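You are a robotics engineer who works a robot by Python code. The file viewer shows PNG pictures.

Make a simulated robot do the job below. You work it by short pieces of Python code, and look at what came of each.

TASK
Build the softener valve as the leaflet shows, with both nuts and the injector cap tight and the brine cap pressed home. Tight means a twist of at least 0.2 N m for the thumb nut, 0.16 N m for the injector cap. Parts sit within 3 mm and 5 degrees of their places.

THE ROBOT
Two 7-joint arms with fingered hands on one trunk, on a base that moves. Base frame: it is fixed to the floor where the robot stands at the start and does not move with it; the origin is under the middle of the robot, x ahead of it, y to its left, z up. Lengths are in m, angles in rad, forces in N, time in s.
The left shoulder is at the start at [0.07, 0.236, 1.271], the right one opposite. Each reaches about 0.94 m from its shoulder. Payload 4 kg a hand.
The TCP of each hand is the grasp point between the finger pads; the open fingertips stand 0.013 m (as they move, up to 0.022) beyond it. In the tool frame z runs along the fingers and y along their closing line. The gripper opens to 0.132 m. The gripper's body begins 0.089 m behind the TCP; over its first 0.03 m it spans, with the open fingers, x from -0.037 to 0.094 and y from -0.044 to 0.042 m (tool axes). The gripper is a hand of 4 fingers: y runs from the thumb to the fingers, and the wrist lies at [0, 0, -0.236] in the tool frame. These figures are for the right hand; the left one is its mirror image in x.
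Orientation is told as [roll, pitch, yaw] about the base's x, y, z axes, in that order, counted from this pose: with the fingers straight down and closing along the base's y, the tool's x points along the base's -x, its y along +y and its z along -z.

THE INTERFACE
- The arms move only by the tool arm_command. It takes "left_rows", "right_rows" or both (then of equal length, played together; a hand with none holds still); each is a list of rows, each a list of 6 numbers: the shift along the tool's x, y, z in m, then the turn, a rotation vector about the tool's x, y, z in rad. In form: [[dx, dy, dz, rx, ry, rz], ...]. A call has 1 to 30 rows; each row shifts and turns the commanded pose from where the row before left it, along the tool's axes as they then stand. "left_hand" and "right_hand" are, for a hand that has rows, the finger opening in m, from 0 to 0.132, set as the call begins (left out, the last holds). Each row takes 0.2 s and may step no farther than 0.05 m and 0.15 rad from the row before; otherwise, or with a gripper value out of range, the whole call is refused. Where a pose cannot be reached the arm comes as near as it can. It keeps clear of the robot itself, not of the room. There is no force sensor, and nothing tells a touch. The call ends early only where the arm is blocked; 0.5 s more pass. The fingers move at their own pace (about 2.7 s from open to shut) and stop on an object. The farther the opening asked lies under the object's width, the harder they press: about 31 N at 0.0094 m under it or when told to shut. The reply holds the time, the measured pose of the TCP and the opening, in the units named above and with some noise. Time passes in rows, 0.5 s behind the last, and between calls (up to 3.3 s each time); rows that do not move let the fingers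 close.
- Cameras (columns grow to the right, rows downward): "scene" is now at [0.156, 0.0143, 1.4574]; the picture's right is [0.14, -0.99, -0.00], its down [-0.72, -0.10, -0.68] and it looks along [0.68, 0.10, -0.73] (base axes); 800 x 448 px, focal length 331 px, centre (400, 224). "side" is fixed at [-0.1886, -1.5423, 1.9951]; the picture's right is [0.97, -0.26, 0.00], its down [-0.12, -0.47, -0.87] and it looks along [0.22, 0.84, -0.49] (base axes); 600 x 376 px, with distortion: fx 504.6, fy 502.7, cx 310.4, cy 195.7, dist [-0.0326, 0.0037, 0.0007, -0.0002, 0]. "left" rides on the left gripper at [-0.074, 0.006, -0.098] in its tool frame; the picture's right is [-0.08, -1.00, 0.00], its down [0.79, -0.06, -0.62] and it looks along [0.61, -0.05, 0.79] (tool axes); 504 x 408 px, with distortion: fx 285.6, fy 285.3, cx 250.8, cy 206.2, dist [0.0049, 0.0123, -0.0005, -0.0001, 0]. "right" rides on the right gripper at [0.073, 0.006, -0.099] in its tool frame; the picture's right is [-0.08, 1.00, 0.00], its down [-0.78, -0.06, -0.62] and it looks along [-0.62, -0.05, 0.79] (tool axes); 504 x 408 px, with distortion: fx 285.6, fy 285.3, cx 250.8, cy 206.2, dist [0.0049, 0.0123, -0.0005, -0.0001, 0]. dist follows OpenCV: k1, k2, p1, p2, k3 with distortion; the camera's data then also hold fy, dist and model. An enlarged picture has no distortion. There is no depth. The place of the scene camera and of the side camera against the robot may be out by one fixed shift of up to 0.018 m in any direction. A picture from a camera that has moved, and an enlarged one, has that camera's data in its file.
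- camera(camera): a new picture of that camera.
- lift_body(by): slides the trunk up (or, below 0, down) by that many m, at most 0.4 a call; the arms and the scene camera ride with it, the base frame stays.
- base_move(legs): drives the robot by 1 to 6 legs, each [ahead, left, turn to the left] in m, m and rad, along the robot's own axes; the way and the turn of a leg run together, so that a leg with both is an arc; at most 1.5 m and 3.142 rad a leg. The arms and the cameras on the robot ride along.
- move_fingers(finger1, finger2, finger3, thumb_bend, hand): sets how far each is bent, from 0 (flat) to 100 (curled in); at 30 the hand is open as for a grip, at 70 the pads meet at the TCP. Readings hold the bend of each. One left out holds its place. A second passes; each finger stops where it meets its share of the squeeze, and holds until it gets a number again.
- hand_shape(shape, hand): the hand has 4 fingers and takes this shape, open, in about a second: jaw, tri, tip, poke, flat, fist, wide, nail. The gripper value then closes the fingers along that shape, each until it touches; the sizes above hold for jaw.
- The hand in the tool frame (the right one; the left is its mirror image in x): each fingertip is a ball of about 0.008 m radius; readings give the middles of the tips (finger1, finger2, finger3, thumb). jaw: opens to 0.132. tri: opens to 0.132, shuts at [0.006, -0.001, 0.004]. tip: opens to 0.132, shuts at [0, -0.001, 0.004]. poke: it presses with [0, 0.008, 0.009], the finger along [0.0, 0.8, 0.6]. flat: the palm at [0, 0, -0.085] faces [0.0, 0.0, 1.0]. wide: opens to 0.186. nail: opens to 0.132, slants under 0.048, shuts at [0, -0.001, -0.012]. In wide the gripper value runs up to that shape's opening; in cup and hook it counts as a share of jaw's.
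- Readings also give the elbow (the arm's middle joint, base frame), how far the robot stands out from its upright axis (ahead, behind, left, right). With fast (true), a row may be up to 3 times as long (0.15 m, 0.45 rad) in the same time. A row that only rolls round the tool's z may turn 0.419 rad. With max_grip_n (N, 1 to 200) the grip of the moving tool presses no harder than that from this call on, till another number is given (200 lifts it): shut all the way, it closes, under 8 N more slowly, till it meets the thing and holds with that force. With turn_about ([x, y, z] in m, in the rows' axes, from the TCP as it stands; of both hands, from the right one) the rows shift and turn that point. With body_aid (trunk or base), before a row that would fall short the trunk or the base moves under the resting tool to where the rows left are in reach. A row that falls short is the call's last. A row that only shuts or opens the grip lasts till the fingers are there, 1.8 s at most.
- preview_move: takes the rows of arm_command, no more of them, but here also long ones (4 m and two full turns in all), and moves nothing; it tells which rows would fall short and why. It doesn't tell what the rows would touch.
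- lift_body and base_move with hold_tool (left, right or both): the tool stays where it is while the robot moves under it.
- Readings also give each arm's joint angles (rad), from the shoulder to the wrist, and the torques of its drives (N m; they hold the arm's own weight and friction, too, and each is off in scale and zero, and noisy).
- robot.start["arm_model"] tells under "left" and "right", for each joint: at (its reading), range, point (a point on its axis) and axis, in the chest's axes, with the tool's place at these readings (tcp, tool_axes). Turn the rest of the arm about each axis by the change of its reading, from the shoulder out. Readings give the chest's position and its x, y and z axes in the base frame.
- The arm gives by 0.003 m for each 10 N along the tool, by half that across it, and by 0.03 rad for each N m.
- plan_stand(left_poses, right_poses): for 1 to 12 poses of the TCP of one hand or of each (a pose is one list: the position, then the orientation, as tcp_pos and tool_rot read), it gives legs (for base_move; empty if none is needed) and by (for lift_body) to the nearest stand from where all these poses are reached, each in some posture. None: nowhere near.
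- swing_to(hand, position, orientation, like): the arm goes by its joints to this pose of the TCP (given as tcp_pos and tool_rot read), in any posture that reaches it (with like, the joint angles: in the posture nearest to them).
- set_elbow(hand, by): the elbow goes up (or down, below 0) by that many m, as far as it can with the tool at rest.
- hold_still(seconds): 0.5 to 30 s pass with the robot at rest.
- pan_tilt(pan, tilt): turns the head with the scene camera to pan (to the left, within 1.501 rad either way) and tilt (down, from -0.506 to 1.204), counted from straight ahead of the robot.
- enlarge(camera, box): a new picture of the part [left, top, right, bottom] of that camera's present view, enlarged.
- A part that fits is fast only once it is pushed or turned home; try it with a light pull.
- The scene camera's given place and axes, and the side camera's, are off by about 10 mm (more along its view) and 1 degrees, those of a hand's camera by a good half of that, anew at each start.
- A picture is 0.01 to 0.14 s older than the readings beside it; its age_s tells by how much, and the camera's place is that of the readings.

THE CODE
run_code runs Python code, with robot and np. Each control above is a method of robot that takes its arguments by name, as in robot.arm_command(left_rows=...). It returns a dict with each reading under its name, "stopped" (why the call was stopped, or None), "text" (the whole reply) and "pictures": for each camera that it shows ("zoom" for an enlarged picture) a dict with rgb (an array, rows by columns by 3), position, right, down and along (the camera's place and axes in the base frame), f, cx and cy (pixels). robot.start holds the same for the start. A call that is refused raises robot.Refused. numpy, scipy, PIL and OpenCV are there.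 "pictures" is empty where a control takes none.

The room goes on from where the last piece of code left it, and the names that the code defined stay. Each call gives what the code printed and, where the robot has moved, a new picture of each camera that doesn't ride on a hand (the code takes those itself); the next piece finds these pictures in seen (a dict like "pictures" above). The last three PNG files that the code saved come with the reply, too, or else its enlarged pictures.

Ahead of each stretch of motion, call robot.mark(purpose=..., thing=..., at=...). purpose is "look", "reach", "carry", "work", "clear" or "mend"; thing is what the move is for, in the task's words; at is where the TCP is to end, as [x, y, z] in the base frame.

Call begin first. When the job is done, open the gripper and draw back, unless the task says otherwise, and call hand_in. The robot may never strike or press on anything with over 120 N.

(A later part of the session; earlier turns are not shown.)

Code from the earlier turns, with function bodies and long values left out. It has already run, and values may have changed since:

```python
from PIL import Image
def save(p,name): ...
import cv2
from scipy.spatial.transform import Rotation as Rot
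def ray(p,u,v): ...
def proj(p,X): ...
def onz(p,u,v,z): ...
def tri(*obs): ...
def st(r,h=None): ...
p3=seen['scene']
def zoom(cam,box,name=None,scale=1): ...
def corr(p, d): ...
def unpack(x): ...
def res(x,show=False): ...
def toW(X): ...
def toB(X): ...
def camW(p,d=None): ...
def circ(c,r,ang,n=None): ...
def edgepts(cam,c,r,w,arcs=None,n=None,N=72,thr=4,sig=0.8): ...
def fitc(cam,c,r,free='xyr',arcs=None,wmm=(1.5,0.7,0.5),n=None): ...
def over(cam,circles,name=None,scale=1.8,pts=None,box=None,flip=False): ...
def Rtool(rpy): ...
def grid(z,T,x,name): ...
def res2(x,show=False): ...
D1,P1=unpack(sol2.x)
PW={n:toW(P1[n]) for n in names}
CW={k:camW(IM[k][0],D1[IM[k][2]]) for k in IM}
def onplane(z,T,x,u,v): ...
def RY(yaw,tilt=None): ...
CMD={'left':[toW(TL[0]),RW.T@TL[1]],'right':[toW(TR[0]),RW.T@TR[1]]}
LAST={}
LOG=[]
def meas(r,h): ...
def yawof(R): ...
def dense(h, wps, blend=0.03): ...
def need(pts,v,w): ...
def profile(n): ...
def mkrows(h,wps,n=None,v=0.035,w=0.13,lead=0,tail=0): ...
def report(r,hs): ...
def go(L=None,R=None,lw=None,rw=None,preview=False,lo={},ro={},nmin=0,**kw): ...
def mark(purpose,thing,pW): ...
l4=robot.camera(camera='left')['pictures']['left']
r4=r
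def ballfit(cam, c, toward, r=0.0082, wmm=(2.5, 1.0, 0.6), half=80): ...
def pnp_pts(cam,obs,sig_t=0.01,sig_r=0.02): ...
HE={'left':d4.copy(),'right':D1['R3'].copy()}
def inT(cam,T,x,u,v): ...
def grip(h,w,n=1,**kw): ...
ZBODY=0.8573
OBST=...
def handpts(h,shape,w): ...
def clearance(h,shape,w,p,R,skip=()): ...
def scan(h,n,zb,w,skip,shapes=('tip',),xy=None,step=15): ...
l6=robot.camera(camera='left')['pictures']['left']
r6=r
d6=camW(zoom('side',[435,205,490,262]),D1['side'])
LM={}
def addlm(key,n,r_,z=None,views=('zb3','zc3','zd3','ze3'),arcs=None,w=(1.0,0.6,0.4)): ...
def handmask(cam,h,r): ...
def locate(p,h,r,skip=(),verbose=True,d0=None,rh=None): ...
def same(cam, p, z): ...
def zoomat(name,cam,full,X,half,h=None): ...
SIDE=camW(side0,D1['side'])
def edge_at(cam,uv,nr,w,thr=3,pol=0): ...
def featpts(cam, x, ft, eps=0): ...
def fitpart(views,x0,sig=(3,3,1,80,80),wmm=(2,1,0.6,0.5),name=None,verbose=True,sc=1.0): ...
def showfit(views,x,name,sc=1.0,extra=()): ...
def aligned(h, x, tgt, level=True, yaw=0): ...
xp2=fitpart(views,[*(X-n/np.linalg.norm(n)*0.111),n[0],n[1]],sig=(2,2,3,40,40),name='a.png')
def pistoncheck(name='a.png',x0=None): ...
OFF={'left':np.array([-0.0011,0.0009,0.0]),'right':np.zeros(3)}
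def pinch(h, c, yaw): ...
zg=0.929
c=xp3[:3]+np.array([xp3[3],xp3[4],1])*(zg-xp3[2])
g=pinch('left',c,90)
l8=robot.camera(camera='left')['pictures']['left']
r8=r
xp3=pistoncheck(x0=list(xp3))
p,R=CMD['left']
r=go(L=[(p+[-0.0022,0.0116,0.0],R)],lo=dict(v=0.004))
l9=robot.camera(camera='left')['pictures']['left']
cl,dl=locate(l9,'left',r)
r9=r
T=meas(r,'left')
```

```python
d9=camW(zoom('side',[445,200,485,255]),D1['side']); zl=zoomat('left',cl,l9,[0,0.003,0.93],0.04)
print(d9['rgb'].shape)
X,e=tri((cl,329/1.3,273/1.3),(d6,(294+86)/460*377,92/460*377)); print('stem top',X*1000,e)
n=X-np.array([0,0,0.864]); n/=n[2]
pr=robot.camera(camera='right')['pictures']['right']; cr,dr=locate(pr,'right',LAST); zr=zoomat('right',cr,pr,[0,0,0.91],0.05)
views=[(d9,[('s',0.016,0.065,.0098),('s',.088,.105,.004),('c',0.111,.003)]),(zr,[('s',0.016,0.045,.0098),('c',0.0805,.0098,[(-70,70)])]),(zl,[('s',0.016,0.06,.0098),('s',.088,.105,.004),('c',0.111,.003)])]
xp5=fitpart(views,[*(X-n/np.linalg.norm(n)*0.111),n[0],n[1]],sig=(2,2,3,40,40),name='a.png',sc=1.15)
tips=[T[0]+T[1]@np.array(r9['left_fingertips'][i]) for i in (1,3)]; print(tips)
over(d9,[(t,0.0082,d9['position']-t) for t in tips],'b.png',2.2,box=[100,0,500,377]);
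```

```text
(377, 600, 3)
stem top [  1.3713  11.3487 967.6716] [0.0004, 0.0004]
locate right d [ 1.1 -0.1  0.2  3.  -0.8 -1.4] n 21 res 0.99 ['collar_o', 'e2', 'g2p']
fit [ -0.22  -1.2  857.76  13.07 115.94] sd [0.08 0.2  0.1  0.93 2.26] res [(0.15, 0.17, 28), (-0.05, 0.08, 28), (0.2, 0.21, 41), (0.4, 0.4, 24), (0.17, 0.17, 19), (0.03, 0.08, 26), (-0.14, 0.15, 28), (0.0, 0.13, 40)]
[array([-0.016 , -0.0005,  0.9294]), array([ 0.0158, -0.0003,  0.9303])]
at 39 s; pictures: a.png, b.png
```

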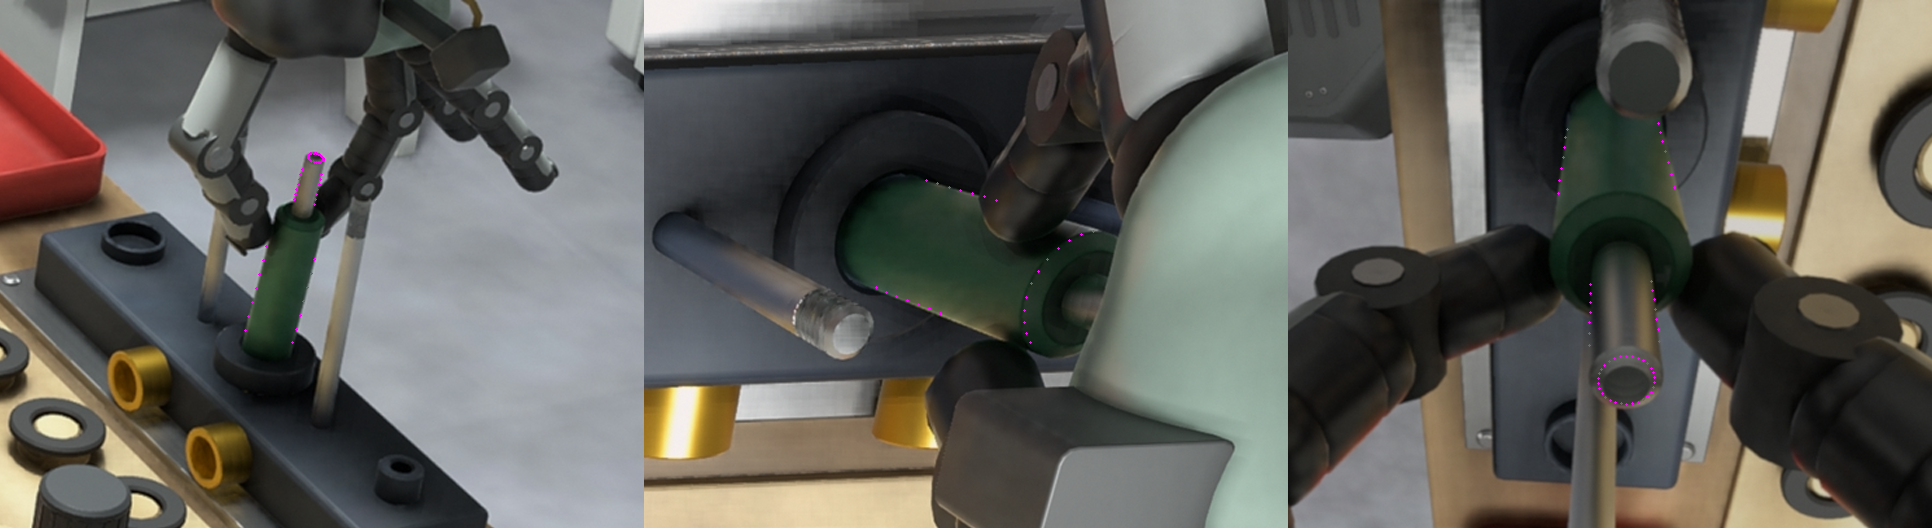

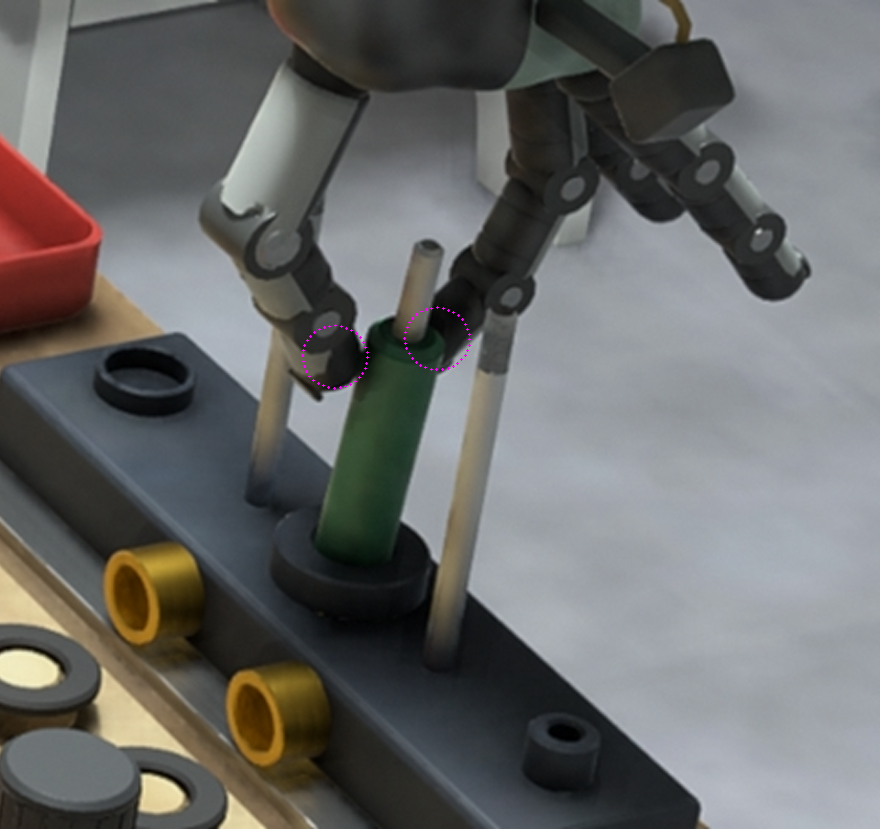

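```python
mark('clear','piston',CMD['left'][0])
r=grip('left',0.046,n=3)
def pistoncheck(x0,name='a.png',useleft=True):
    d9=camW(zoom('side',[445,200,485,255]),D1['side'])
    views=[(d9,[('s',0.016,0.065,.0098),('s',.088,.105,.004)])]
    l=robot.camera(camera='left')['pictures']['left']; cl,dl=locate(l,'left',LAST); zl=zoomat('left',cl,l,[0,0.0,0.93],0.04)
    views.append((zl,[('s',0.016,0.06,.0098),('s',.088,.105,.004),('c',0.111,.003)]))
    pr=robot.camera(camera='right')['pictures']['right']; cr,dr=locate(pr,'right',LAST); zr=zoomat('right',cr,pr,[0,0,0.91],0.05)
    views.append((zr,[('s',0.016,0.045,.0098),('c',0.0805,.0098,[(-70,70)])]))
    return fitpart(views,x0,sig=(2,2,3,40,40),wmm=(3,2,1,.6),name=name)
xp6=pistoncheck([0,0,ZBODY,0,0])
```

```text
t40.1 left W [ -1.6  -0.8 934.4] yaw 90.0 err [-1.8 -0.3  0.8] [-3. -2. -0.] w 45.4 q [ 1.88  0.2  -1.96  2.13 -1.14  0.09  0.27] zc 1.2694
  tips [[-23.2, 102.1, -11.9], [-0.2, 31.0, 5.0], [22.5, 100.8, -10.5], [-0.1, -32.7, 3.7]] [1.0, 56.0, 2.0, 57.0]
locate left d [0.3 1.1 0.8 4.2 6.7 3.7] n 11 res 1.82 ['blue_o', 'e3', 'b3', 'b4']
locate right d [ 1.4 -0.3 -0.   2.6 -1.4 -1.8] n 19 res 0.98 ['e2', 'g2p']
fit [  0.28   0.65 855.85  -3.32  -7.64] sd [0.09 0.25 0.09 1.06 2.8 ] res [(0.03, 0.1, 28), (0.33, 0.33, 28), (-0.04, 0.08, 28), (-0.11, 0.11, 28), (0.08, 0.2, 49), (0.19, 0.27, 28), (0.06, 0.06, 23)]
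at 40 s; pictures: scene, side, a.png
```

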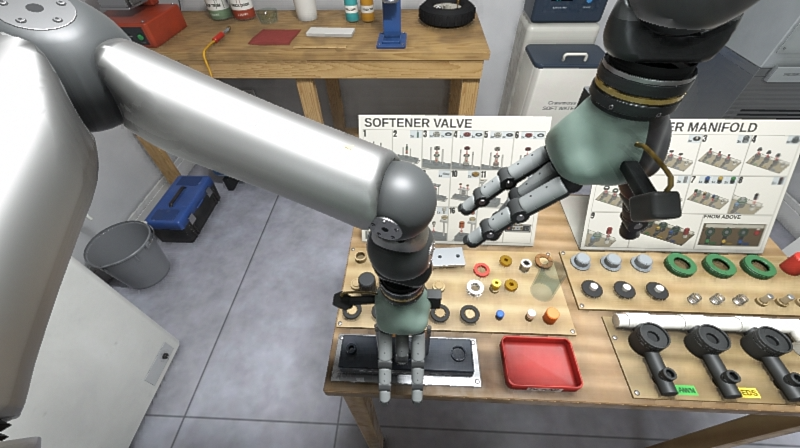

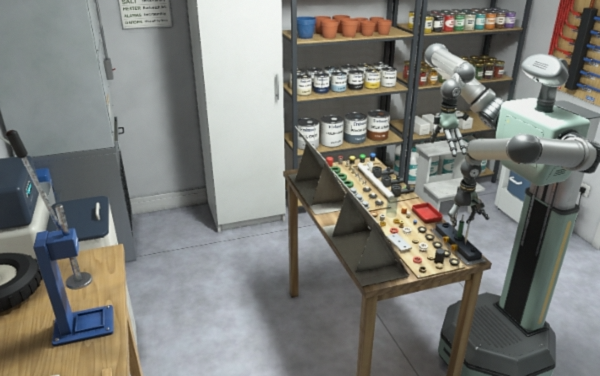

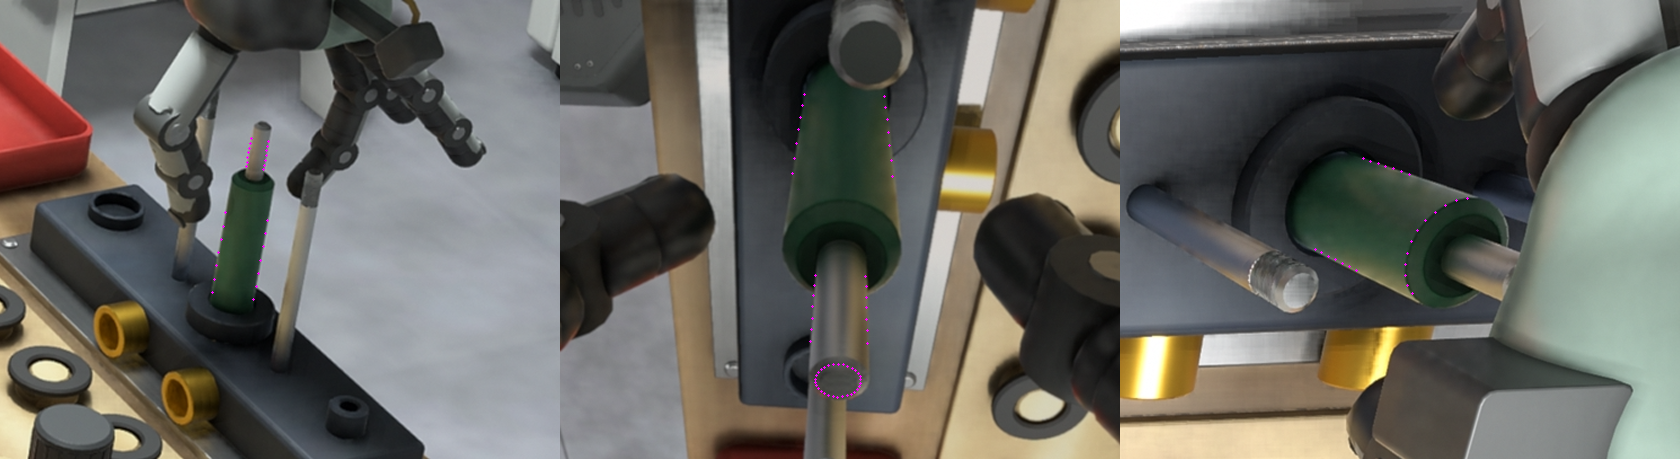

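```python
OBST['piston']=(0,0,.0098,.939); OBST['stem']=(0,0,.004,.967)
LM['stem']=(np.array([0,0,0.967]),0.003)
SEALZ=0.8405
for g_ in ('g1','g2','g3','g4','g5'):
    k='zc3' if g_=='g5' else 'ze3'
    v,e,E=fitc(CW[k],np.r_[PW[g_][:2],0.8418],0.0199); PW[g_+'s']=v[:3]; print(g_,(v*1000).round(1),end='; ')
# seal thickness and height from the side camera
for g_,k in (('g5','zs2'),('g4','zs2'),('g1','zs1')):
    c=PW[g_+'s']
    vt,e,E=fitc(CW[k],np.r_[c[:2],0.843],0.019,free='z',arcs=[(120,240)]); vb,e,E=fitc(CW[k],np.r_[c[:2],0.8385],0.019,free='z',arcs=[(-60,60)]); print('top',vt[2].round(4),'bot',vb[2].round(4))
pL=CMD['left'][0]
h5=pinch('right',[0.090,-0.132,0.872],-45)
mark('reach','seal',h5[0])
r=go(L=[(pL+[0,0,0.075],RY(90),0.03),([0.17,0.19,1.08],RY(125))],R=[(h5[0]+[0,-0.01,0.10],RY(-42)),h5],rw=0.052,ro=dict(lead=2))
print(r['right_fingertips'])
p10=robot.camera(camera='right')['pictures']['right']; r10=r; cr,dr=locate(p10,'right',r)
T=meas(r,'right'); tips=[T[0]+T[1]@np.array(r['right_fingertips'][i]) for i in (1,3)]
over(cr,[(t,0.0082,cr['position']-t) for t in tips]+[(c,rr) for c,rr in LM.values() if (c-cr['position'])@cr['along']>0.03],'a.png',1.8);
```

```text
g1 [ 90.3 109.6 841.8  19.9]; g2 [ 90.2  49.3 841.8  19.9]; g3 [ 90.1 -11.1 841.8  19.9]; g4 [ 89.9 -71.4 841.8  19.9]; g5 [  89.8 -131.7  841.8   19.9]; top 0.842 bot 0.8405
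top 0.842 bot 0.8406
top 0.8421 bot 0.8406
t44.2 left W [ 167.6  193.  1081.2] yaw 124.8 err [-2.4  3.   1.2] [ 0. -2. -4.] w 45.5 q [ 2.22  0.53 -2.16  1.71 -1.26  0.51  0.09] zc 1.2713
t44.2 right W [  89.8 -131.8  877.5] yaw -45.0 err [-0.7 -0.3  0.9] [-1.  1.  1.] w 51.7 q [ 1.8   0.44 -2.14  1.96 -1.06  0.03  2.3 ] zc 1.2713
[[0.0232, 0.1008, -0.0106], [0.0007, 0.0335, 0.0048], [-0.023, 0.1015, -0.0104], [-0.0008, -0.0353, 0.0027]]
locate right d [ 1.2  0.2 -1.8  2.1  4.1  2.6] n 11 res 0.63 []
at 44 s; pictures: scene, side, a.png
```

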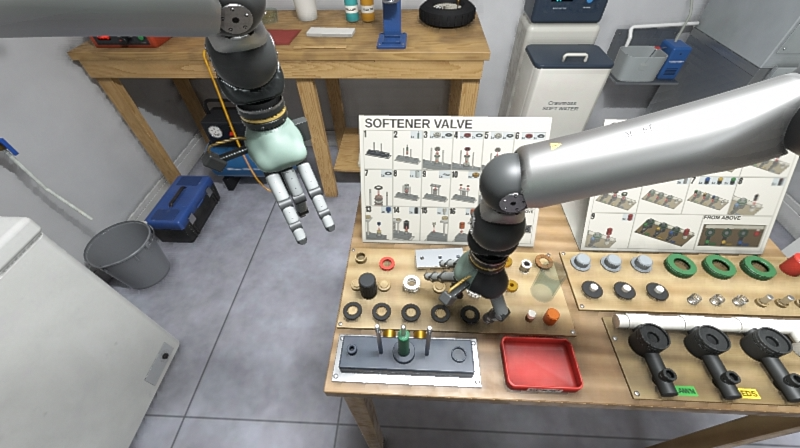

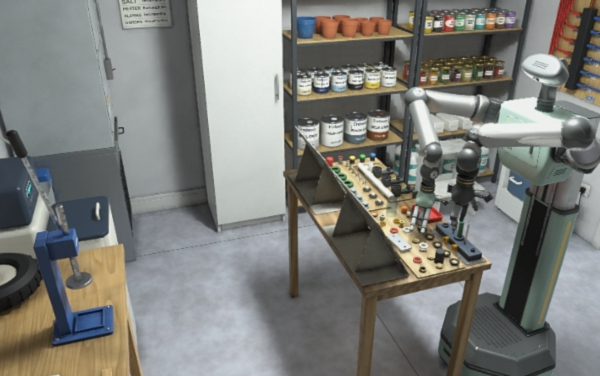

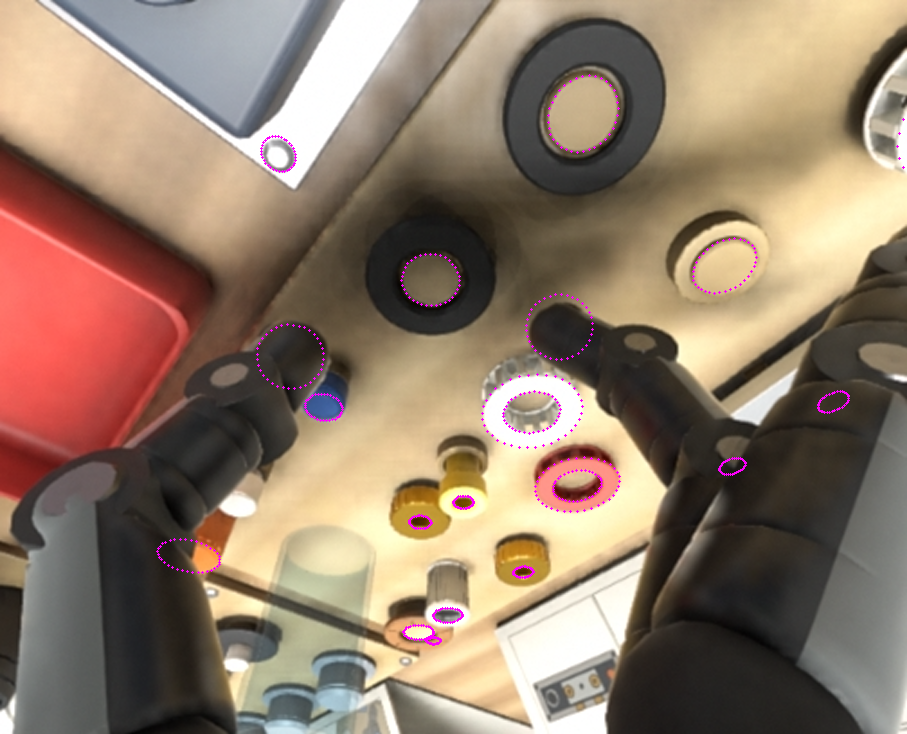

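```python
OFF['right']=np.array([-0.0005,-0.0002,0.0006])
def pinch(h,c,yaw):
    R=RY(yaw); return np.array(c,float)-R@np.array([0,-0.001,0.0041])-OFF[h],R
def tipsW(r,h):
    T=meas(r,h); return [T[0]+T[1]@np.array(r[h+'_fingertips'][i]) for i in (1,3)]
def sidezoom(X,half=0.06,p=None):
    u,v=proj(SIDE,X)[0]; s=max(31.5,SIDE['f']*half/np.dot(np.array(X)-SIDE['position'],SIDE['along']))
    return camW(zoom('side',[u-s*1.596,v-s,u+s*1.596,v+s]),D1['side'])
SC0=camW(p3,D1['S3'])
def scenezoom(X,half=0.06):
    u,v=proj(SC0,X)[0]; s=max(37.5,SC0['f']*half/np.dot(np.array(X)-SC0['position'],SC0['along']))
    z=zoom('scene',[u-s*1.786,v-s,u+s*1.786,v+s])
    return same(SC0,None,z)
def crop(cam,X,half,circles=(),size=440):
    u,v=proj(cam,X)[0]; s=cam['f']*half/np.dot(np.array(X)-cam['position'],cam['along']); k=size/(2*s)
    M=np.array([[k,0,-(u-s)*k+0.5*k-0.5],[0,k,-(v-s)*k+0.5*k-0.5]]); im=cv2.warpAffine(cam['rgb'],M,(size,size),flags=cv2.INTER_CUBIC)
    for cc in circles:
        n=cc[2] if len(cc)>2 else None
        if isinstance(n,str):
            d=cc[0]-cam['position']; d/=np.linalg.norm(d); e1=np.cross(d,[0,0,1.]); e1/=np.linalg.norm(e1); e2=np.cross(d,e1); a=np.linspace(0,6.283,24)
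            P=cc[0]+cc[1]*(np.cos(a)[:,None]*e1+np.sin(a)[:,None]*e2); col=(0,255,255)
        else: P=circ(cc[0],cc[1],np.linspace(0,6.283,30),n); col=(255,0,255)
        for a,b in (proj(cam,P)-[u-s,v-s])*k:
            if 0<a<size and 0<b<size: cv2.circle(im,(int(a),int(b)),1,col,-1)
    return im
def panel(cams,X,half,circles=(),name='a.png',size=440):
    Image.fromarray(np.concatenate([crop(c,X,half,circles,size) for c in cams],1)).save(name)
def handcam(h,X,half=0.045,verbose=True):
    p=robot.camera(camera=h)['pictures'][h]; c,d=locate(p,h,LAST,verbose=verbose); CAL.append((h,p,dict(LAST),d)); return zoomat(h,c,p,X,half)
CAL=[('left',l4,r4,None),('left',l6,r6,None),('left',l8,r8,None),('left',l9,r9,None),('right',p10,r10,dr)]
c5=np.r_[PW['g5s'][:2]+[0.0002,0],0.8408]
g=pinch('right',c5,-45); mark('reach','seal',g[0])
r=go(R=[g],rw=0.047,ro=dict(v=0.012))
tp=tipsW(r,'right'); print(np.array(tp)*1000,np.mean(tp,0)*1000)
panel([sidezoom(c5),scenezoom(c5),handcam('right',c5)],c5,0.045,[(t,0.008,'b') for t in tp]+[(c5,0.02)])
```

```text
t45.5 right W [  88.7 -130.   844.9] yaw -45.0 err [-2.5  0.8  0.6] [-1.  1.  1.] w 45.5 q [ 1.73  0.42 -2.16  1.9  -1.03 -0.02  2.27] zc 1.2713
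[[ 110.6671 -108.178   838.838 ]
 [  65.5819 -153.3152  840.4656]] [  88.1245 -130.7466  839.6518]
locate right d [ 1.2  0.3 -2.2  4.   3.5  0.3] n 10 res 0.87 ['blue_o']
at 46 s; pictures: scene, side, a.png
```

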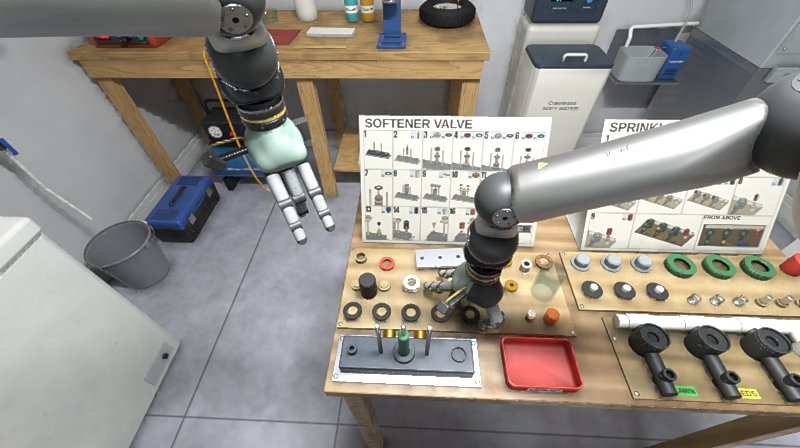

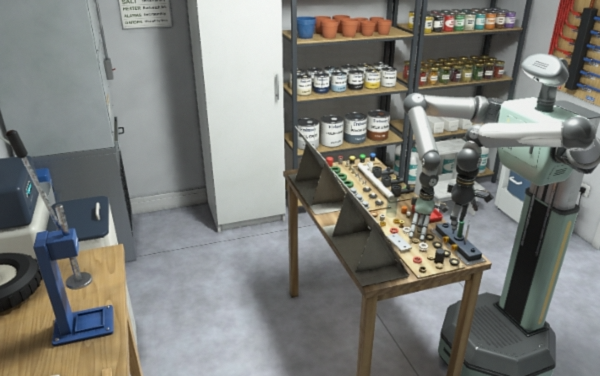

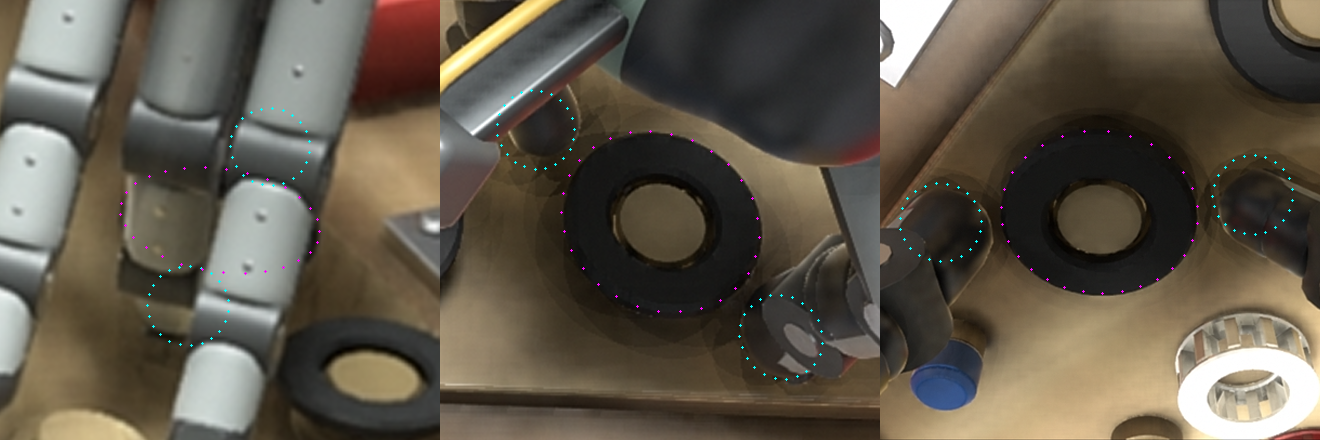

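```python
r=grip('right',0.035,n=3)
zc=handcam('right',c5)
def ringviews(c,kind,zc,others=()):
    ro,hh=dict(seal=(.0199,.004),white=(.018,.014),red=(.018,.0088))[kind]
    # origin = middle of the ring's underside
    if kind=='seal': f=[('c',hh-.0007,.0196,[(130,230)]),('c',.0007,.0196,[(-50,50)]),('c',hh-.0005,.0104,[(-60,60)]),('c',.0005,.0104,[(120,240)])]
    else: f=[('c',hh,.018,[(125,235),(-55,55)]),('c',hh,.0104),('c',0,.018,[(-50,50)])]
    return [(k,f) for k in (zc,)+tuple(others)]
x5=fitpart(ringviews(c5,'seal',zc)[:1],[*c5[:2],0.8384,0,0],sig=(2,2,1,40,40),name='a.png',sc=1.2)
```

```text
t47.0 right W [  88.6 -130.1  845.1] yaw -45.0 err [-2.6  0.7  0.8] [-1.  1.  1.] w 36.1 q [ 1.73  0.42 -2.16  1.9  -1.03 -0.02  2.27] zc 1.2713
  tips [[23.3, 102.5, -12.5], [0.0, 25.7, 5.6], [-23.0, 103.0, -12.7], [-0.1, -28.1, 3.1]] [1.0, 59.0, 1.0, 59.0]
locate right d [ 1.4  0.3 -2.2  3.7  2.7 -0.1] n 10 res 0.93 ['blue_o']
fit [  90.58 -130.81  838.98   -6.61   19.01] sd [ 0.3   0.39  0.67 12.53 12.56] res [(0.01, 0.03, 17), (-0.0, 0.12, 10), (0.02, 0.05, 18), (-0.02, 0.13, 18)]
at 47 s; pictures: scene, side, a.png
```

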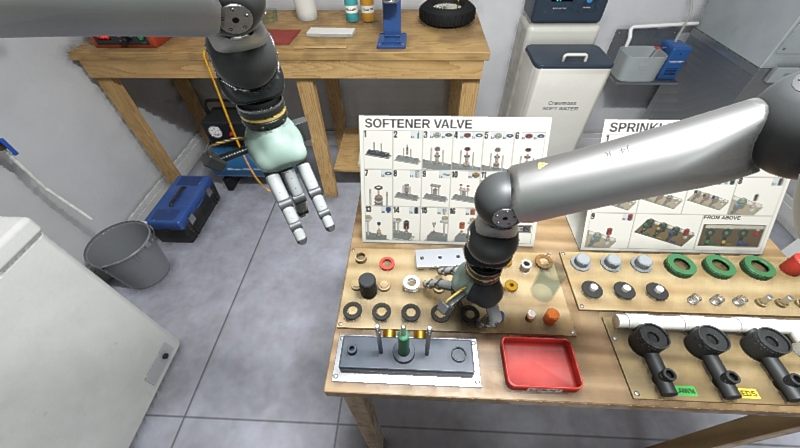

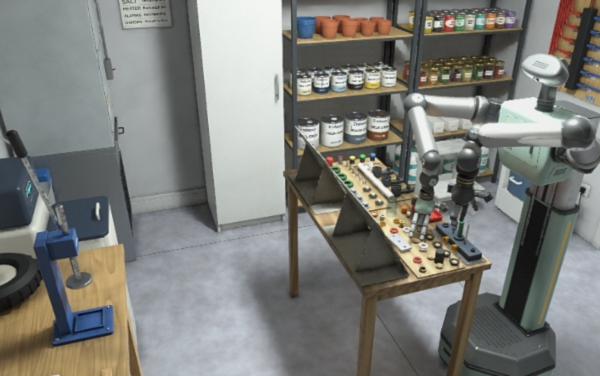

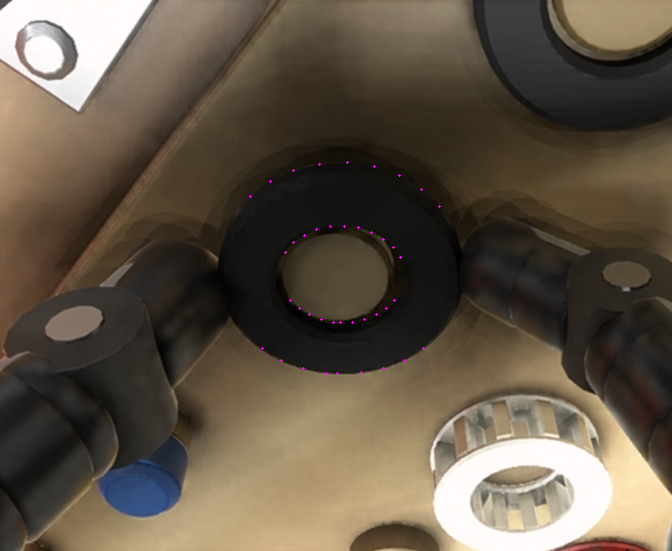

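```python
def drop(*ks):
    for k in list(LM):
        if any(k.startswith(s) for s in ks): del LM[k]
    for k in ks: OBST.pop(k,None)
def carried(h,x,tgt,yaw):
    # pose that takes the held part's origin x to tgt with the hand turned to yaw
    p,R=CMD[h]; Rc=Rot.from_euler('z',yaw-yawof(R),degrees=True).as_matrix()
    return np.array(tgt,float)+Rc@(p-np.array(x[:3])),Rc@R
drop('blue_o'); OBST.pop('g5')
x5=np.array([0.0903,-0.1311,0.8386,0,0])
wps=[(*carried('right',x5,x5[:3]+[0,0,0.03],-45),0.012),(*carried('right',x5,[0.08,-0.11,0.985],-60),0.04),(*carried('right',x5,[0,0,0.985],-85),0.012),carried('right',x5,[0,0,0.946],-85)]
mark('carry','seal',wps[-1][0])
r=go(R=wps,ro=dict(v=0.028))
print(r['right_fingertips'])
c=np.array([0,0,0.946])
zc=handcam('right',c,0.035); zs=sidezoom(c); zS=scenezoom(c)
x=fitpart(ringviews(c,'seal',zc,[zs,zS]),[0,0,0.946,0,0],sig=(2,2,1.5,60,60),name='a.png',sc=1.1)
```

```text
t50.1 right W [ 40.  -55.2 991.9] yaw -72.2 err [ 39.2 -54.8  40.2] [  2.   6. 224.] w 35.7 q [ 1.76  0.34 -1.66  2.05 -1.46  0.15  3.02] zc 1.2715
[[0.0228, 0.0884, -0.0025], [-0.0004, 0.0262, 0.006], [-0.0233, 0.0892, -0.0019], [0.0004, -0.0274, 0.003]]
locate right d [ 0.5 -1.  -1.1  4.   1.1 -0.2] n 12 res 0.75 ['iring']
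fit [ -0.89  -1.61 945.68 -25.88  92.46] sd [ 0.07  0.15  0.14 12.13 13.54] res [(0.03, 0.14, 9), (-0.11, 0.33, 5), (-0.03, 0.11, 10), (-0.06, 0.3, 11), (0.64, 0.86, 6), (0.03, 0.53, 11), (0.13, 0.54, 6), (0.61, 0.61, 7), (0.15, 0.33, 8), (0.02, 0.18, 16), (0.0, 0.25, 8)]
at 50 s; pictures: scene, side, a.png
```

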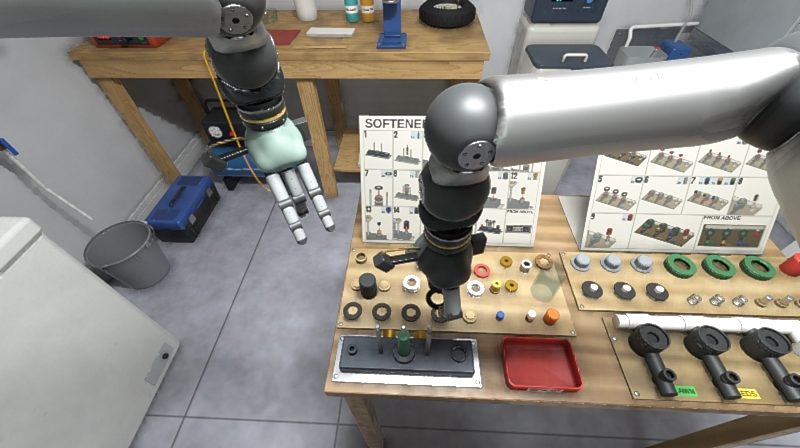

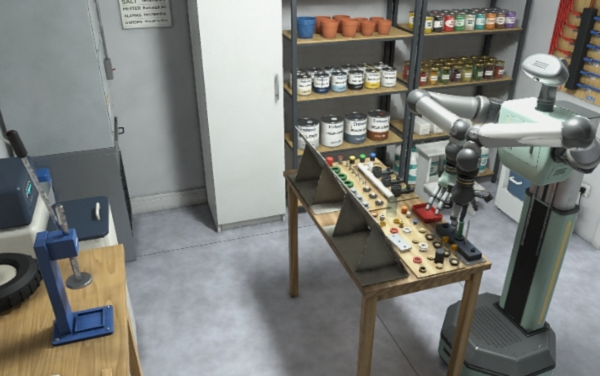

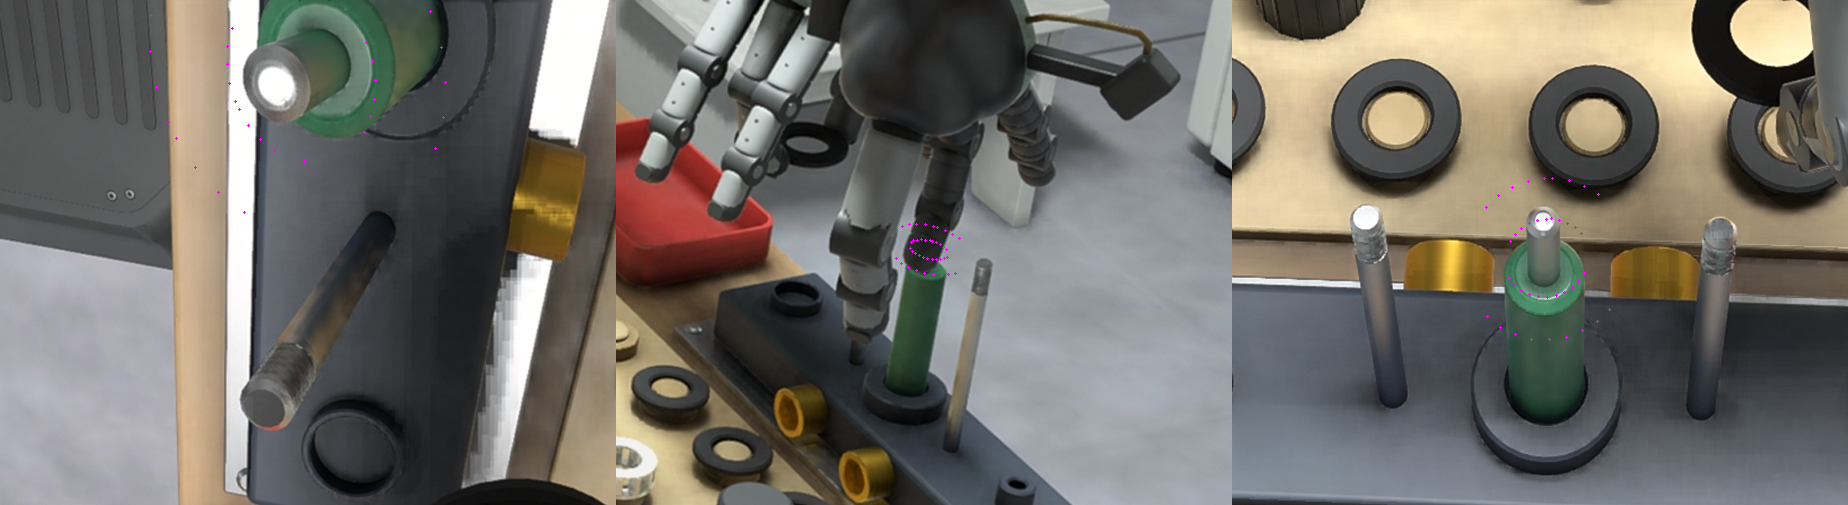

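```python
print([l for l in r['text'].split('\n') if not l.startswith(('left_','right_','chest','head','stands','trunk'))])
print(set(r.keys())-set(robot.start.keys()))
def occl(h,p,yaw,X=(0,0,0.93),cam=None):
    cam=cam or SIDE; H=handpts(h,'tip',0.046); P=H[:,:3]@RY(yaw).T+p
    P=np.r_[P,[np.array(p)+[0,0,z] for z in (.13,.17,.21,.25)]]; rr=np.r_[H[:,3],[.05]*4]; out=[]
    for Xq in (np.array(X)+[0,0,dz] for dz in (-.05,0,.04)):
        d=cam['position']-Xq; d/=np.linalg.norm(d); v=P-Xq; out.append((np.linalg.norm(v-np.outer(v@d,d),axis=1)-rr).min())
    return round(min(out)*1000)
for p_ in ([.17,.19,1.08],[.17,.14,1.08],[.17,.10,1.08],[.17,.12,1.12],[.24,.16,1.06],[.24,.12,1.06],[.22,.14,1.09]): print(p_,occl('left',np.array(p_),125),occl('left',np.array(p_),140))
```

```text
['t: 50.1', 'right hand out of reach, approached as far as the arm can: row 9 (row 9: joint 5, 7 at its end (1 is at the shoulder); short by 0.004 m and 0.017 rad)', "right joints allow a turn about the tool's z of: [0.0, -6.109]", 'robot x, y, heading: [1.1961, 0.0015, -3.019]']
{'right hand out of reach, approached as far as the arm can', "right joints allow a turn about the tool's z of"}
[0.17, 0.19, 1.08] -7 3
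[0.17, 0.14, 1.08] 27 34
[0.17, 0.1, 1.08] 53 60
[0.17, 0.12, 1.12] 56 51
[0.24, 0.16, 1.06] 10 20
[0.24, 0.12, 1.06] 36 44
[0.22, 0.14, 1.09] 41 59
at 50 s; pictures: none, as the robot has not moved
```

```python
for h in ('left','right'):
    pv=robot.preview_move(**{h+'_rows':[[0.]*6]}); k=[k for k in pv if 'fingertips' in k][0]
    F=np.array([toW(a) for a in pv[k]]); t=np.array(LAST[h+'_fingertips']); T=meas(LAST,h)
    print(h,pv['text'].split('\n')[0],'\n vs meas',((F-(t@T[1].T+T[0]))*1000).round(1).tolist(),'\n vs cmd',((F-(t@CMD[h][1].T+CMD[h][0]))*1000).round(1).tolist())
# the row-9 command
CMD['right']=[LOG[-2][0]['right'][0].copy(),LOG[-2][0]['right'][1].copy()]
n=mkrows('right',wps,v=0.028); rows,_=mkrows('right',wps,n=n,v=0.028); p,R=CMD['right']
for i,row in enumerate(rows[:11]):
    p=p+R@np.array(row[:3]); R=R@Rot.from_rotvec(row[3:]).as_matrix()
    if i>=7: print(i+1,(p*1000).round(1),round(yawof(R),1))
```

```text
left every row is in reach 
 vs meas [[1.9, -3.8, -1.0], [1.3, -2.9, -1.2], [2.0, -4.2, -1.6], [0.9, -3.0, -1.5]] 
 vs cmd [[-0.7, 0.0, 0.1], [-1.1, 0.7, -0.0], [-0.7, -0.5, -0.5], [-1.4, 0.3, -0.3]]
right every row is in reach 
 vs meas [[1.2, -0.2, -1.0], [0.0, -0.1, 0.2], [-0.0, -0.7, -0.3], [0.9, -0.6, -1.0]] 
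 vs cmd [[31.5, -36.7, 38.8], [38.1, -49.1, 40.3], [40.3, -35.0, 39.4], [41.2, -61.4, 39.3]]
8 [ 55.  -74.5 990.7] -68.1
9 [ 39.  -52.5 990.7] -73.1
10 [ 23.  -30.6 990.7] -78.1
11 [  7.   -8.7 990.6] -83.1
at 50 s; pictures: scene, side
```

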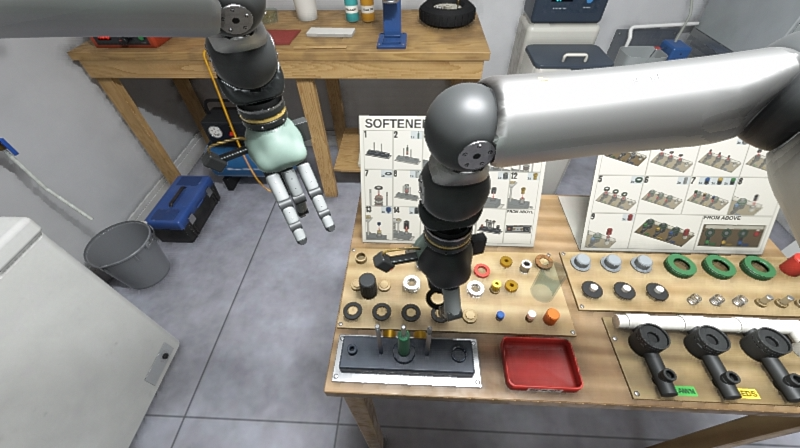

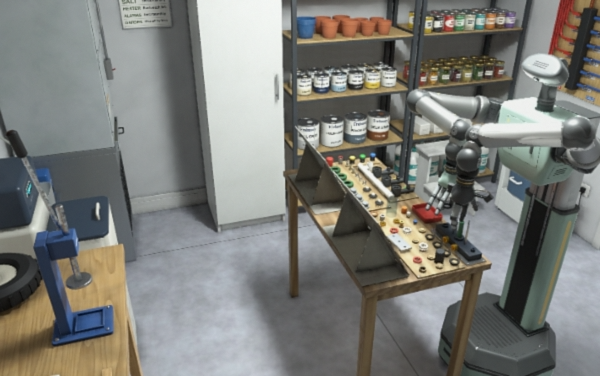

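```python
def sync(h,verbose=True):
    rng=np.random.default_rng(1); t=np.array(LAST[h+'_fingertips']).mean(0); A=[];B=[]
    for i in range(10):
        d=rng.normal(size=3); d*=0.35/np.linalg.norm(d)
        pv=robot.preview_move(**{h+'_rows':[[*map(float,d),0.,0.,0.]]}); k=[k for k in pv if 'fingertips' in k][0]
        A.append(d+t); B.append(toW(np.mean(pv[k],0)))
    A=np.array(A);B=np.array(B); Rr,_=Rot.align_vectors(B-B.mean(0),A-A.mean(0)); R=Rr.as_matrix(); p=B.mean(0)-R@A.mean(0)
    if verbose: print('sync',h,'res',np.abs(A@R.T+p-B).max().round(4),'dp',((p-CMD[h][0])*1000).round(1),'dr',(Rot.from_matrix(R@CMD[h][1].T).as_rotvec()*1000).round(1))
    if np.abs(A@R.T+p-B).max()<0.002: CMD[h]=[p,R]
def go(L=None,R=None,lw=None,rw=None,preview=False,lo={},ro={},nmin=0,**kw):
    pl={h:(w,o) for h,w,o in (('left',L,lo),('right',R,ro)) if w is not None}
    n=max([nmin]+[mkrows(h,w,**o) for h,(w,o) in pl.items()]); args={}; ends={}
    for h,(w,o) in pl.items(): args[h+'_rows'],ends[h]=mkrows(h,w,n=n,**o)
    pv=robot.preview_move(**args); ok='every row is in reach' in pv['text'] and 'short' not in pv['text']
    if preview or not ok:
        print(n,'rows',[l for l in pv['text'].split('\n') if 'fingertips' not in l])
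        if preview: return
        raise RuntimeError('not in reach')
    if lw is not None: args['left_hand']=lw
    if rw is not None: args['right_hand']=rw
    r=robot.arm_command(**args,**kw)
    for h in ends: CMD[h]=ends[h]
    LOG.append((dict((h,[CMD[h][0].copy(),CMD[h][1].copy()]) for h in CMD),{k:v for k,v in r.items() if k!='pictures'}))
    odd=[k for k in r if 'out of reach' in k or 'blocked' in k]
    if odd or r.get('stopped'):
        print('!!',[(k,r[k]) for k in odd],r.get('stopped')); LAST.update(r)
        for h in ends: sync(h)
    report(r,list(ends)); return r
def go1(h,wps,w=None,**o):
    kw={k:o.pop(k) for k in ('nmin','preview','max_grip_n') if k in o}
    return go(L=wps,lw=w,lo=o,**kw) if h=='left' else go(R=wps,rw=w,ro=o,**kw)
gp_=LOG[-2][0]['right']; inhand=gp_[1].T@(x5[:3]-gp_[0])
sync('right'); sync('left')
print('seal in hand',inhand*1000)
def place(h,inh,tgt,yaw): R=RY(yaw); return np.array(tgt,float)-R@inh,R
wps=[(*place('right',inhand,[0.0,0.0,0.985],86),0.012),place('right',inhand,[0,0,0.946],88)]
mark('carry','seal',wps[-1][0])
r=go(R=wps,L=[([0.2,0.13,1.09],RY(140))],ro=dict(v=0.02,w=0.14))
print(r['right_fingertips'])
c=np.array([0,0,0.946])
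zc=handcam('right',c,0.035); zs=sidezoom(c); zS=scenezoom(c)
x=fitpart(ringviews(c,'seal',zc,[zs]),[0,0,0.946,0,0],sig=(2,2,1.5,60,60),name='a.png',sc=1.1)
```

```text
sync right res 0.0003 dp [-50.4  75.3 147.3] dr [   2.3    2.  -474.9]
sync left res 0.0003 dp [-1.   0.1  0.2] dr [ 0.6 -1.5  0.8]
seal in hand [ 0.3908 -0.8391  5.7   ]
t56.2 left W [ 199.4  131.4 1090.1] yaw 140.0 err [-0.6  1.4  0.1] [-4.  2. -0.] w 45.5 q [ 2.16  0.35 -2.1   1.52 -1.29  0.56  0.36] zc 1.2691
t56.2 right W [ -1.3   0.3 951.4] yaw 88.0 err [-0.5 -0.1 -0.3] [4. 2. 0.] w 36.1 q [ 1.99  0.08 -1.99  2.07 -1.04  0.19  0.47] zc 1.2691
[[0.0226, 0.0911, -0.0034], [0.0007, 0.0255, 0.0049], [-0.0229, 0.0909, -0.0035], [0.0004, -0.0274, 0.003]]
locate right d [-2.  -2.  -1.8 -2.8 -0.6 -7.2] n 6 res 1.07 ['e2', 'sB']
fit [  0.36  -0.23 944.73  -1.53   8.97] sd [0.09 0.06 0.06 5.89 4.62] res [(-0.01, 0.04, 16), (0.08, 0.08, 13), (-0.1, 0.23, 7), (0.01, 0.04, 19), (0.06, 0.09, 15), (0.08, 0.15, 14), (-0.06, 0.13, 21), (0.02, 0.15, 19)]
at 56 s; pictures: scene, side, a.png
```

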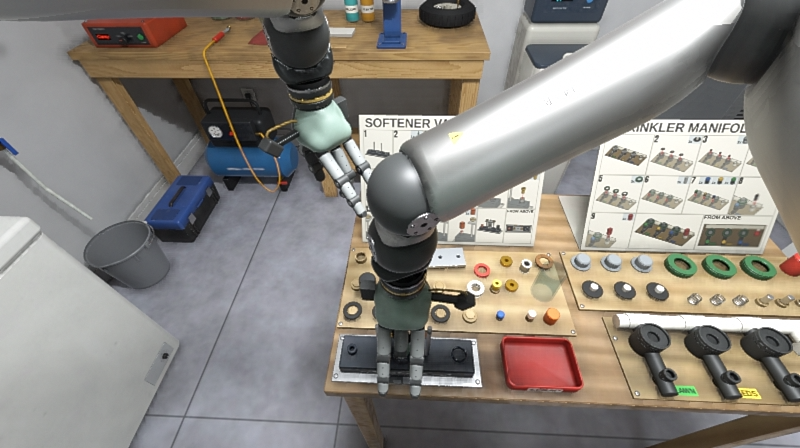

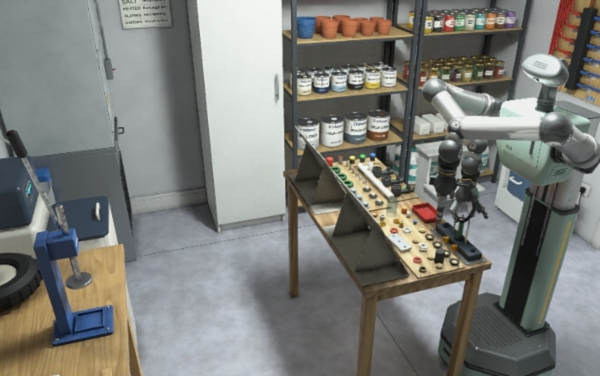

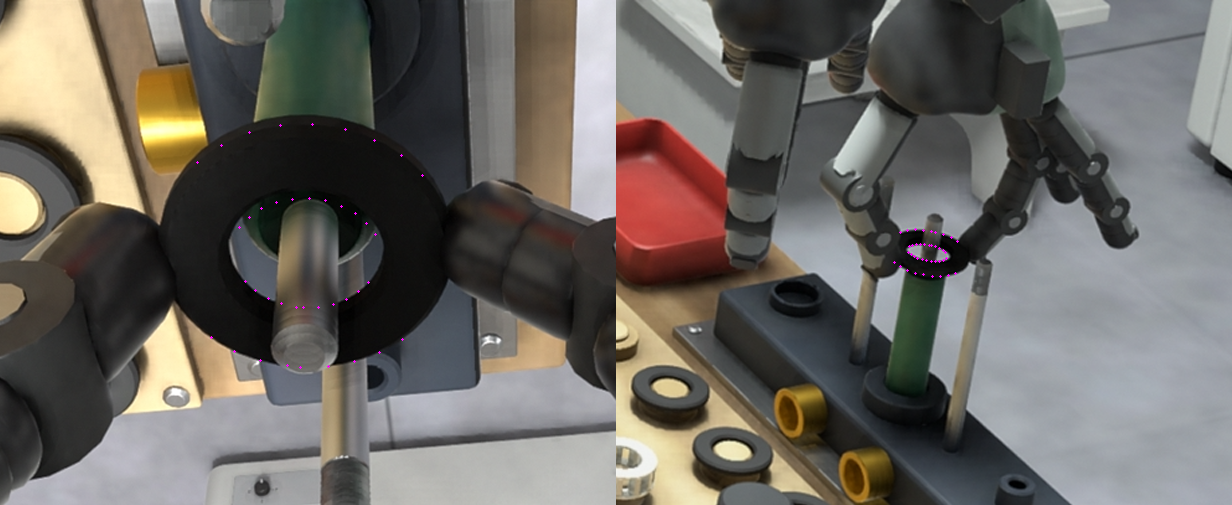

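```python
def compose(d1,d2):
    R1=Rot.from_rotvec(d1[3:]); return np.r_[d1[:3]+R1.apply(d2[:3]),(R1*Rot.from_rotvec(d2[3:])).as_rotvec()]
HE['right']=compose(HE['right'],np.array([0.8,-0.3,-1.3,3,1,-1])/1000); HE['left']=compose(HE['left'],np.array([0.4,1.0,0.6,5,3,1])/1000)
_fp=featpts
def featpts(cam,x,ft,eps=0):
    if ft[0]=='o':
        y=np.array(x,float); y[:3]+=ft[1]; return _fp(cam,y,ft[2],eps)
    return _fp(cam,x,ft,eps)
def anchor(cam,fts,name=None,sig=1.5,wmm=(2,1,.6,.4)):
    # shift the camera so that known fixed features fit
    x=fitpart([(cam,fts)],[0,0,0,0,0],sig=(sig,sig,sig,1e-3,1e-3),wmm=wmm,name=name,verbose=False)
    q=dict(cam); q['position']=cam['position']-x[:3]; print('anchor shift',(x[:3]*1000).round(2)); return q
def studf(y): return [('o',[0,y,0],('c',.9662,.003)),('o',[0,y,0],('s',.957,.9645,.004))]
STEMF=[('c',.967,.003),('s',.951,.965,.004)]
za=anchor(zc,STEMF+[('s',.895,.92,.0098)]+studf(.042),name='b.png')
x=fitpart(ringviews(c,'seal',za,[zs]),x,sig=(2,2,1.5,60,60))
```

```text
anchor shift [-0.21 -1.23  1.55]
fit [  0.12  -0.75 944.55   5.58 -15.61] sd [0.09 0.06 0.06 5.77 5.55] res [(0.2, 0.2, 17), (0.02, 0.03, 17), (0.09, 0.09, 15), (0.22, 0.26, 17), (0.08, 0.1, 15), (0.49, 0.49, 15), (-0.01, 0.06, 21), (-0.03, 0.11, 18)]
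at 56 s; pictures: b.png
```

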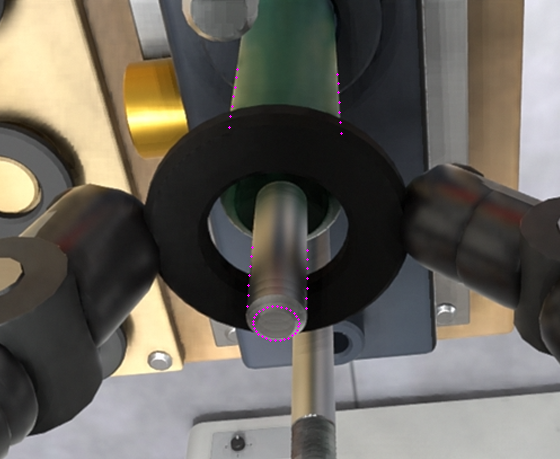

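```python
x=np.array([0.0002,-0.0005,0.9447,0,0])
a1=aligned('right',x,[0,0,0.941]); a2=aligned('right',x,[0,0,0.932]); a3=aligned('right',x,[0,0,0.879])
mark('carry','seal',a3[0])
r=go1('right',[(*a1,0.001),a3],v=0.010)
print(r['right_fingertips'])
c=np.array([0,0,0.879]); zs=sidezoom(c); zc=handcam('right',c,0.04)
panel([zs,zc],c+[0,0,0.02],0.06,[(c+[0,0,.002],0.02),([0,0,.967],0.004)])
```

```text
t58.7 right W [  0.4   1.4 885.1] yaw 88.1 err [ 1.4  0.5 -0.9] [3. 2. 1.] w 36.1 q [ 1.86  0.02 -2.1   2.   -0.98  0.05  0.43] zc 1.2714
[[0.0226, 0.0911, -0.0034], [-0.0002, 0.0258, 0.0038], [-0.0229, 0.0909, -0.0035], [0.0004, -0.0274, 0.003]]
few landmarks []
at 59 s; pictures: scene, side, a.png
```

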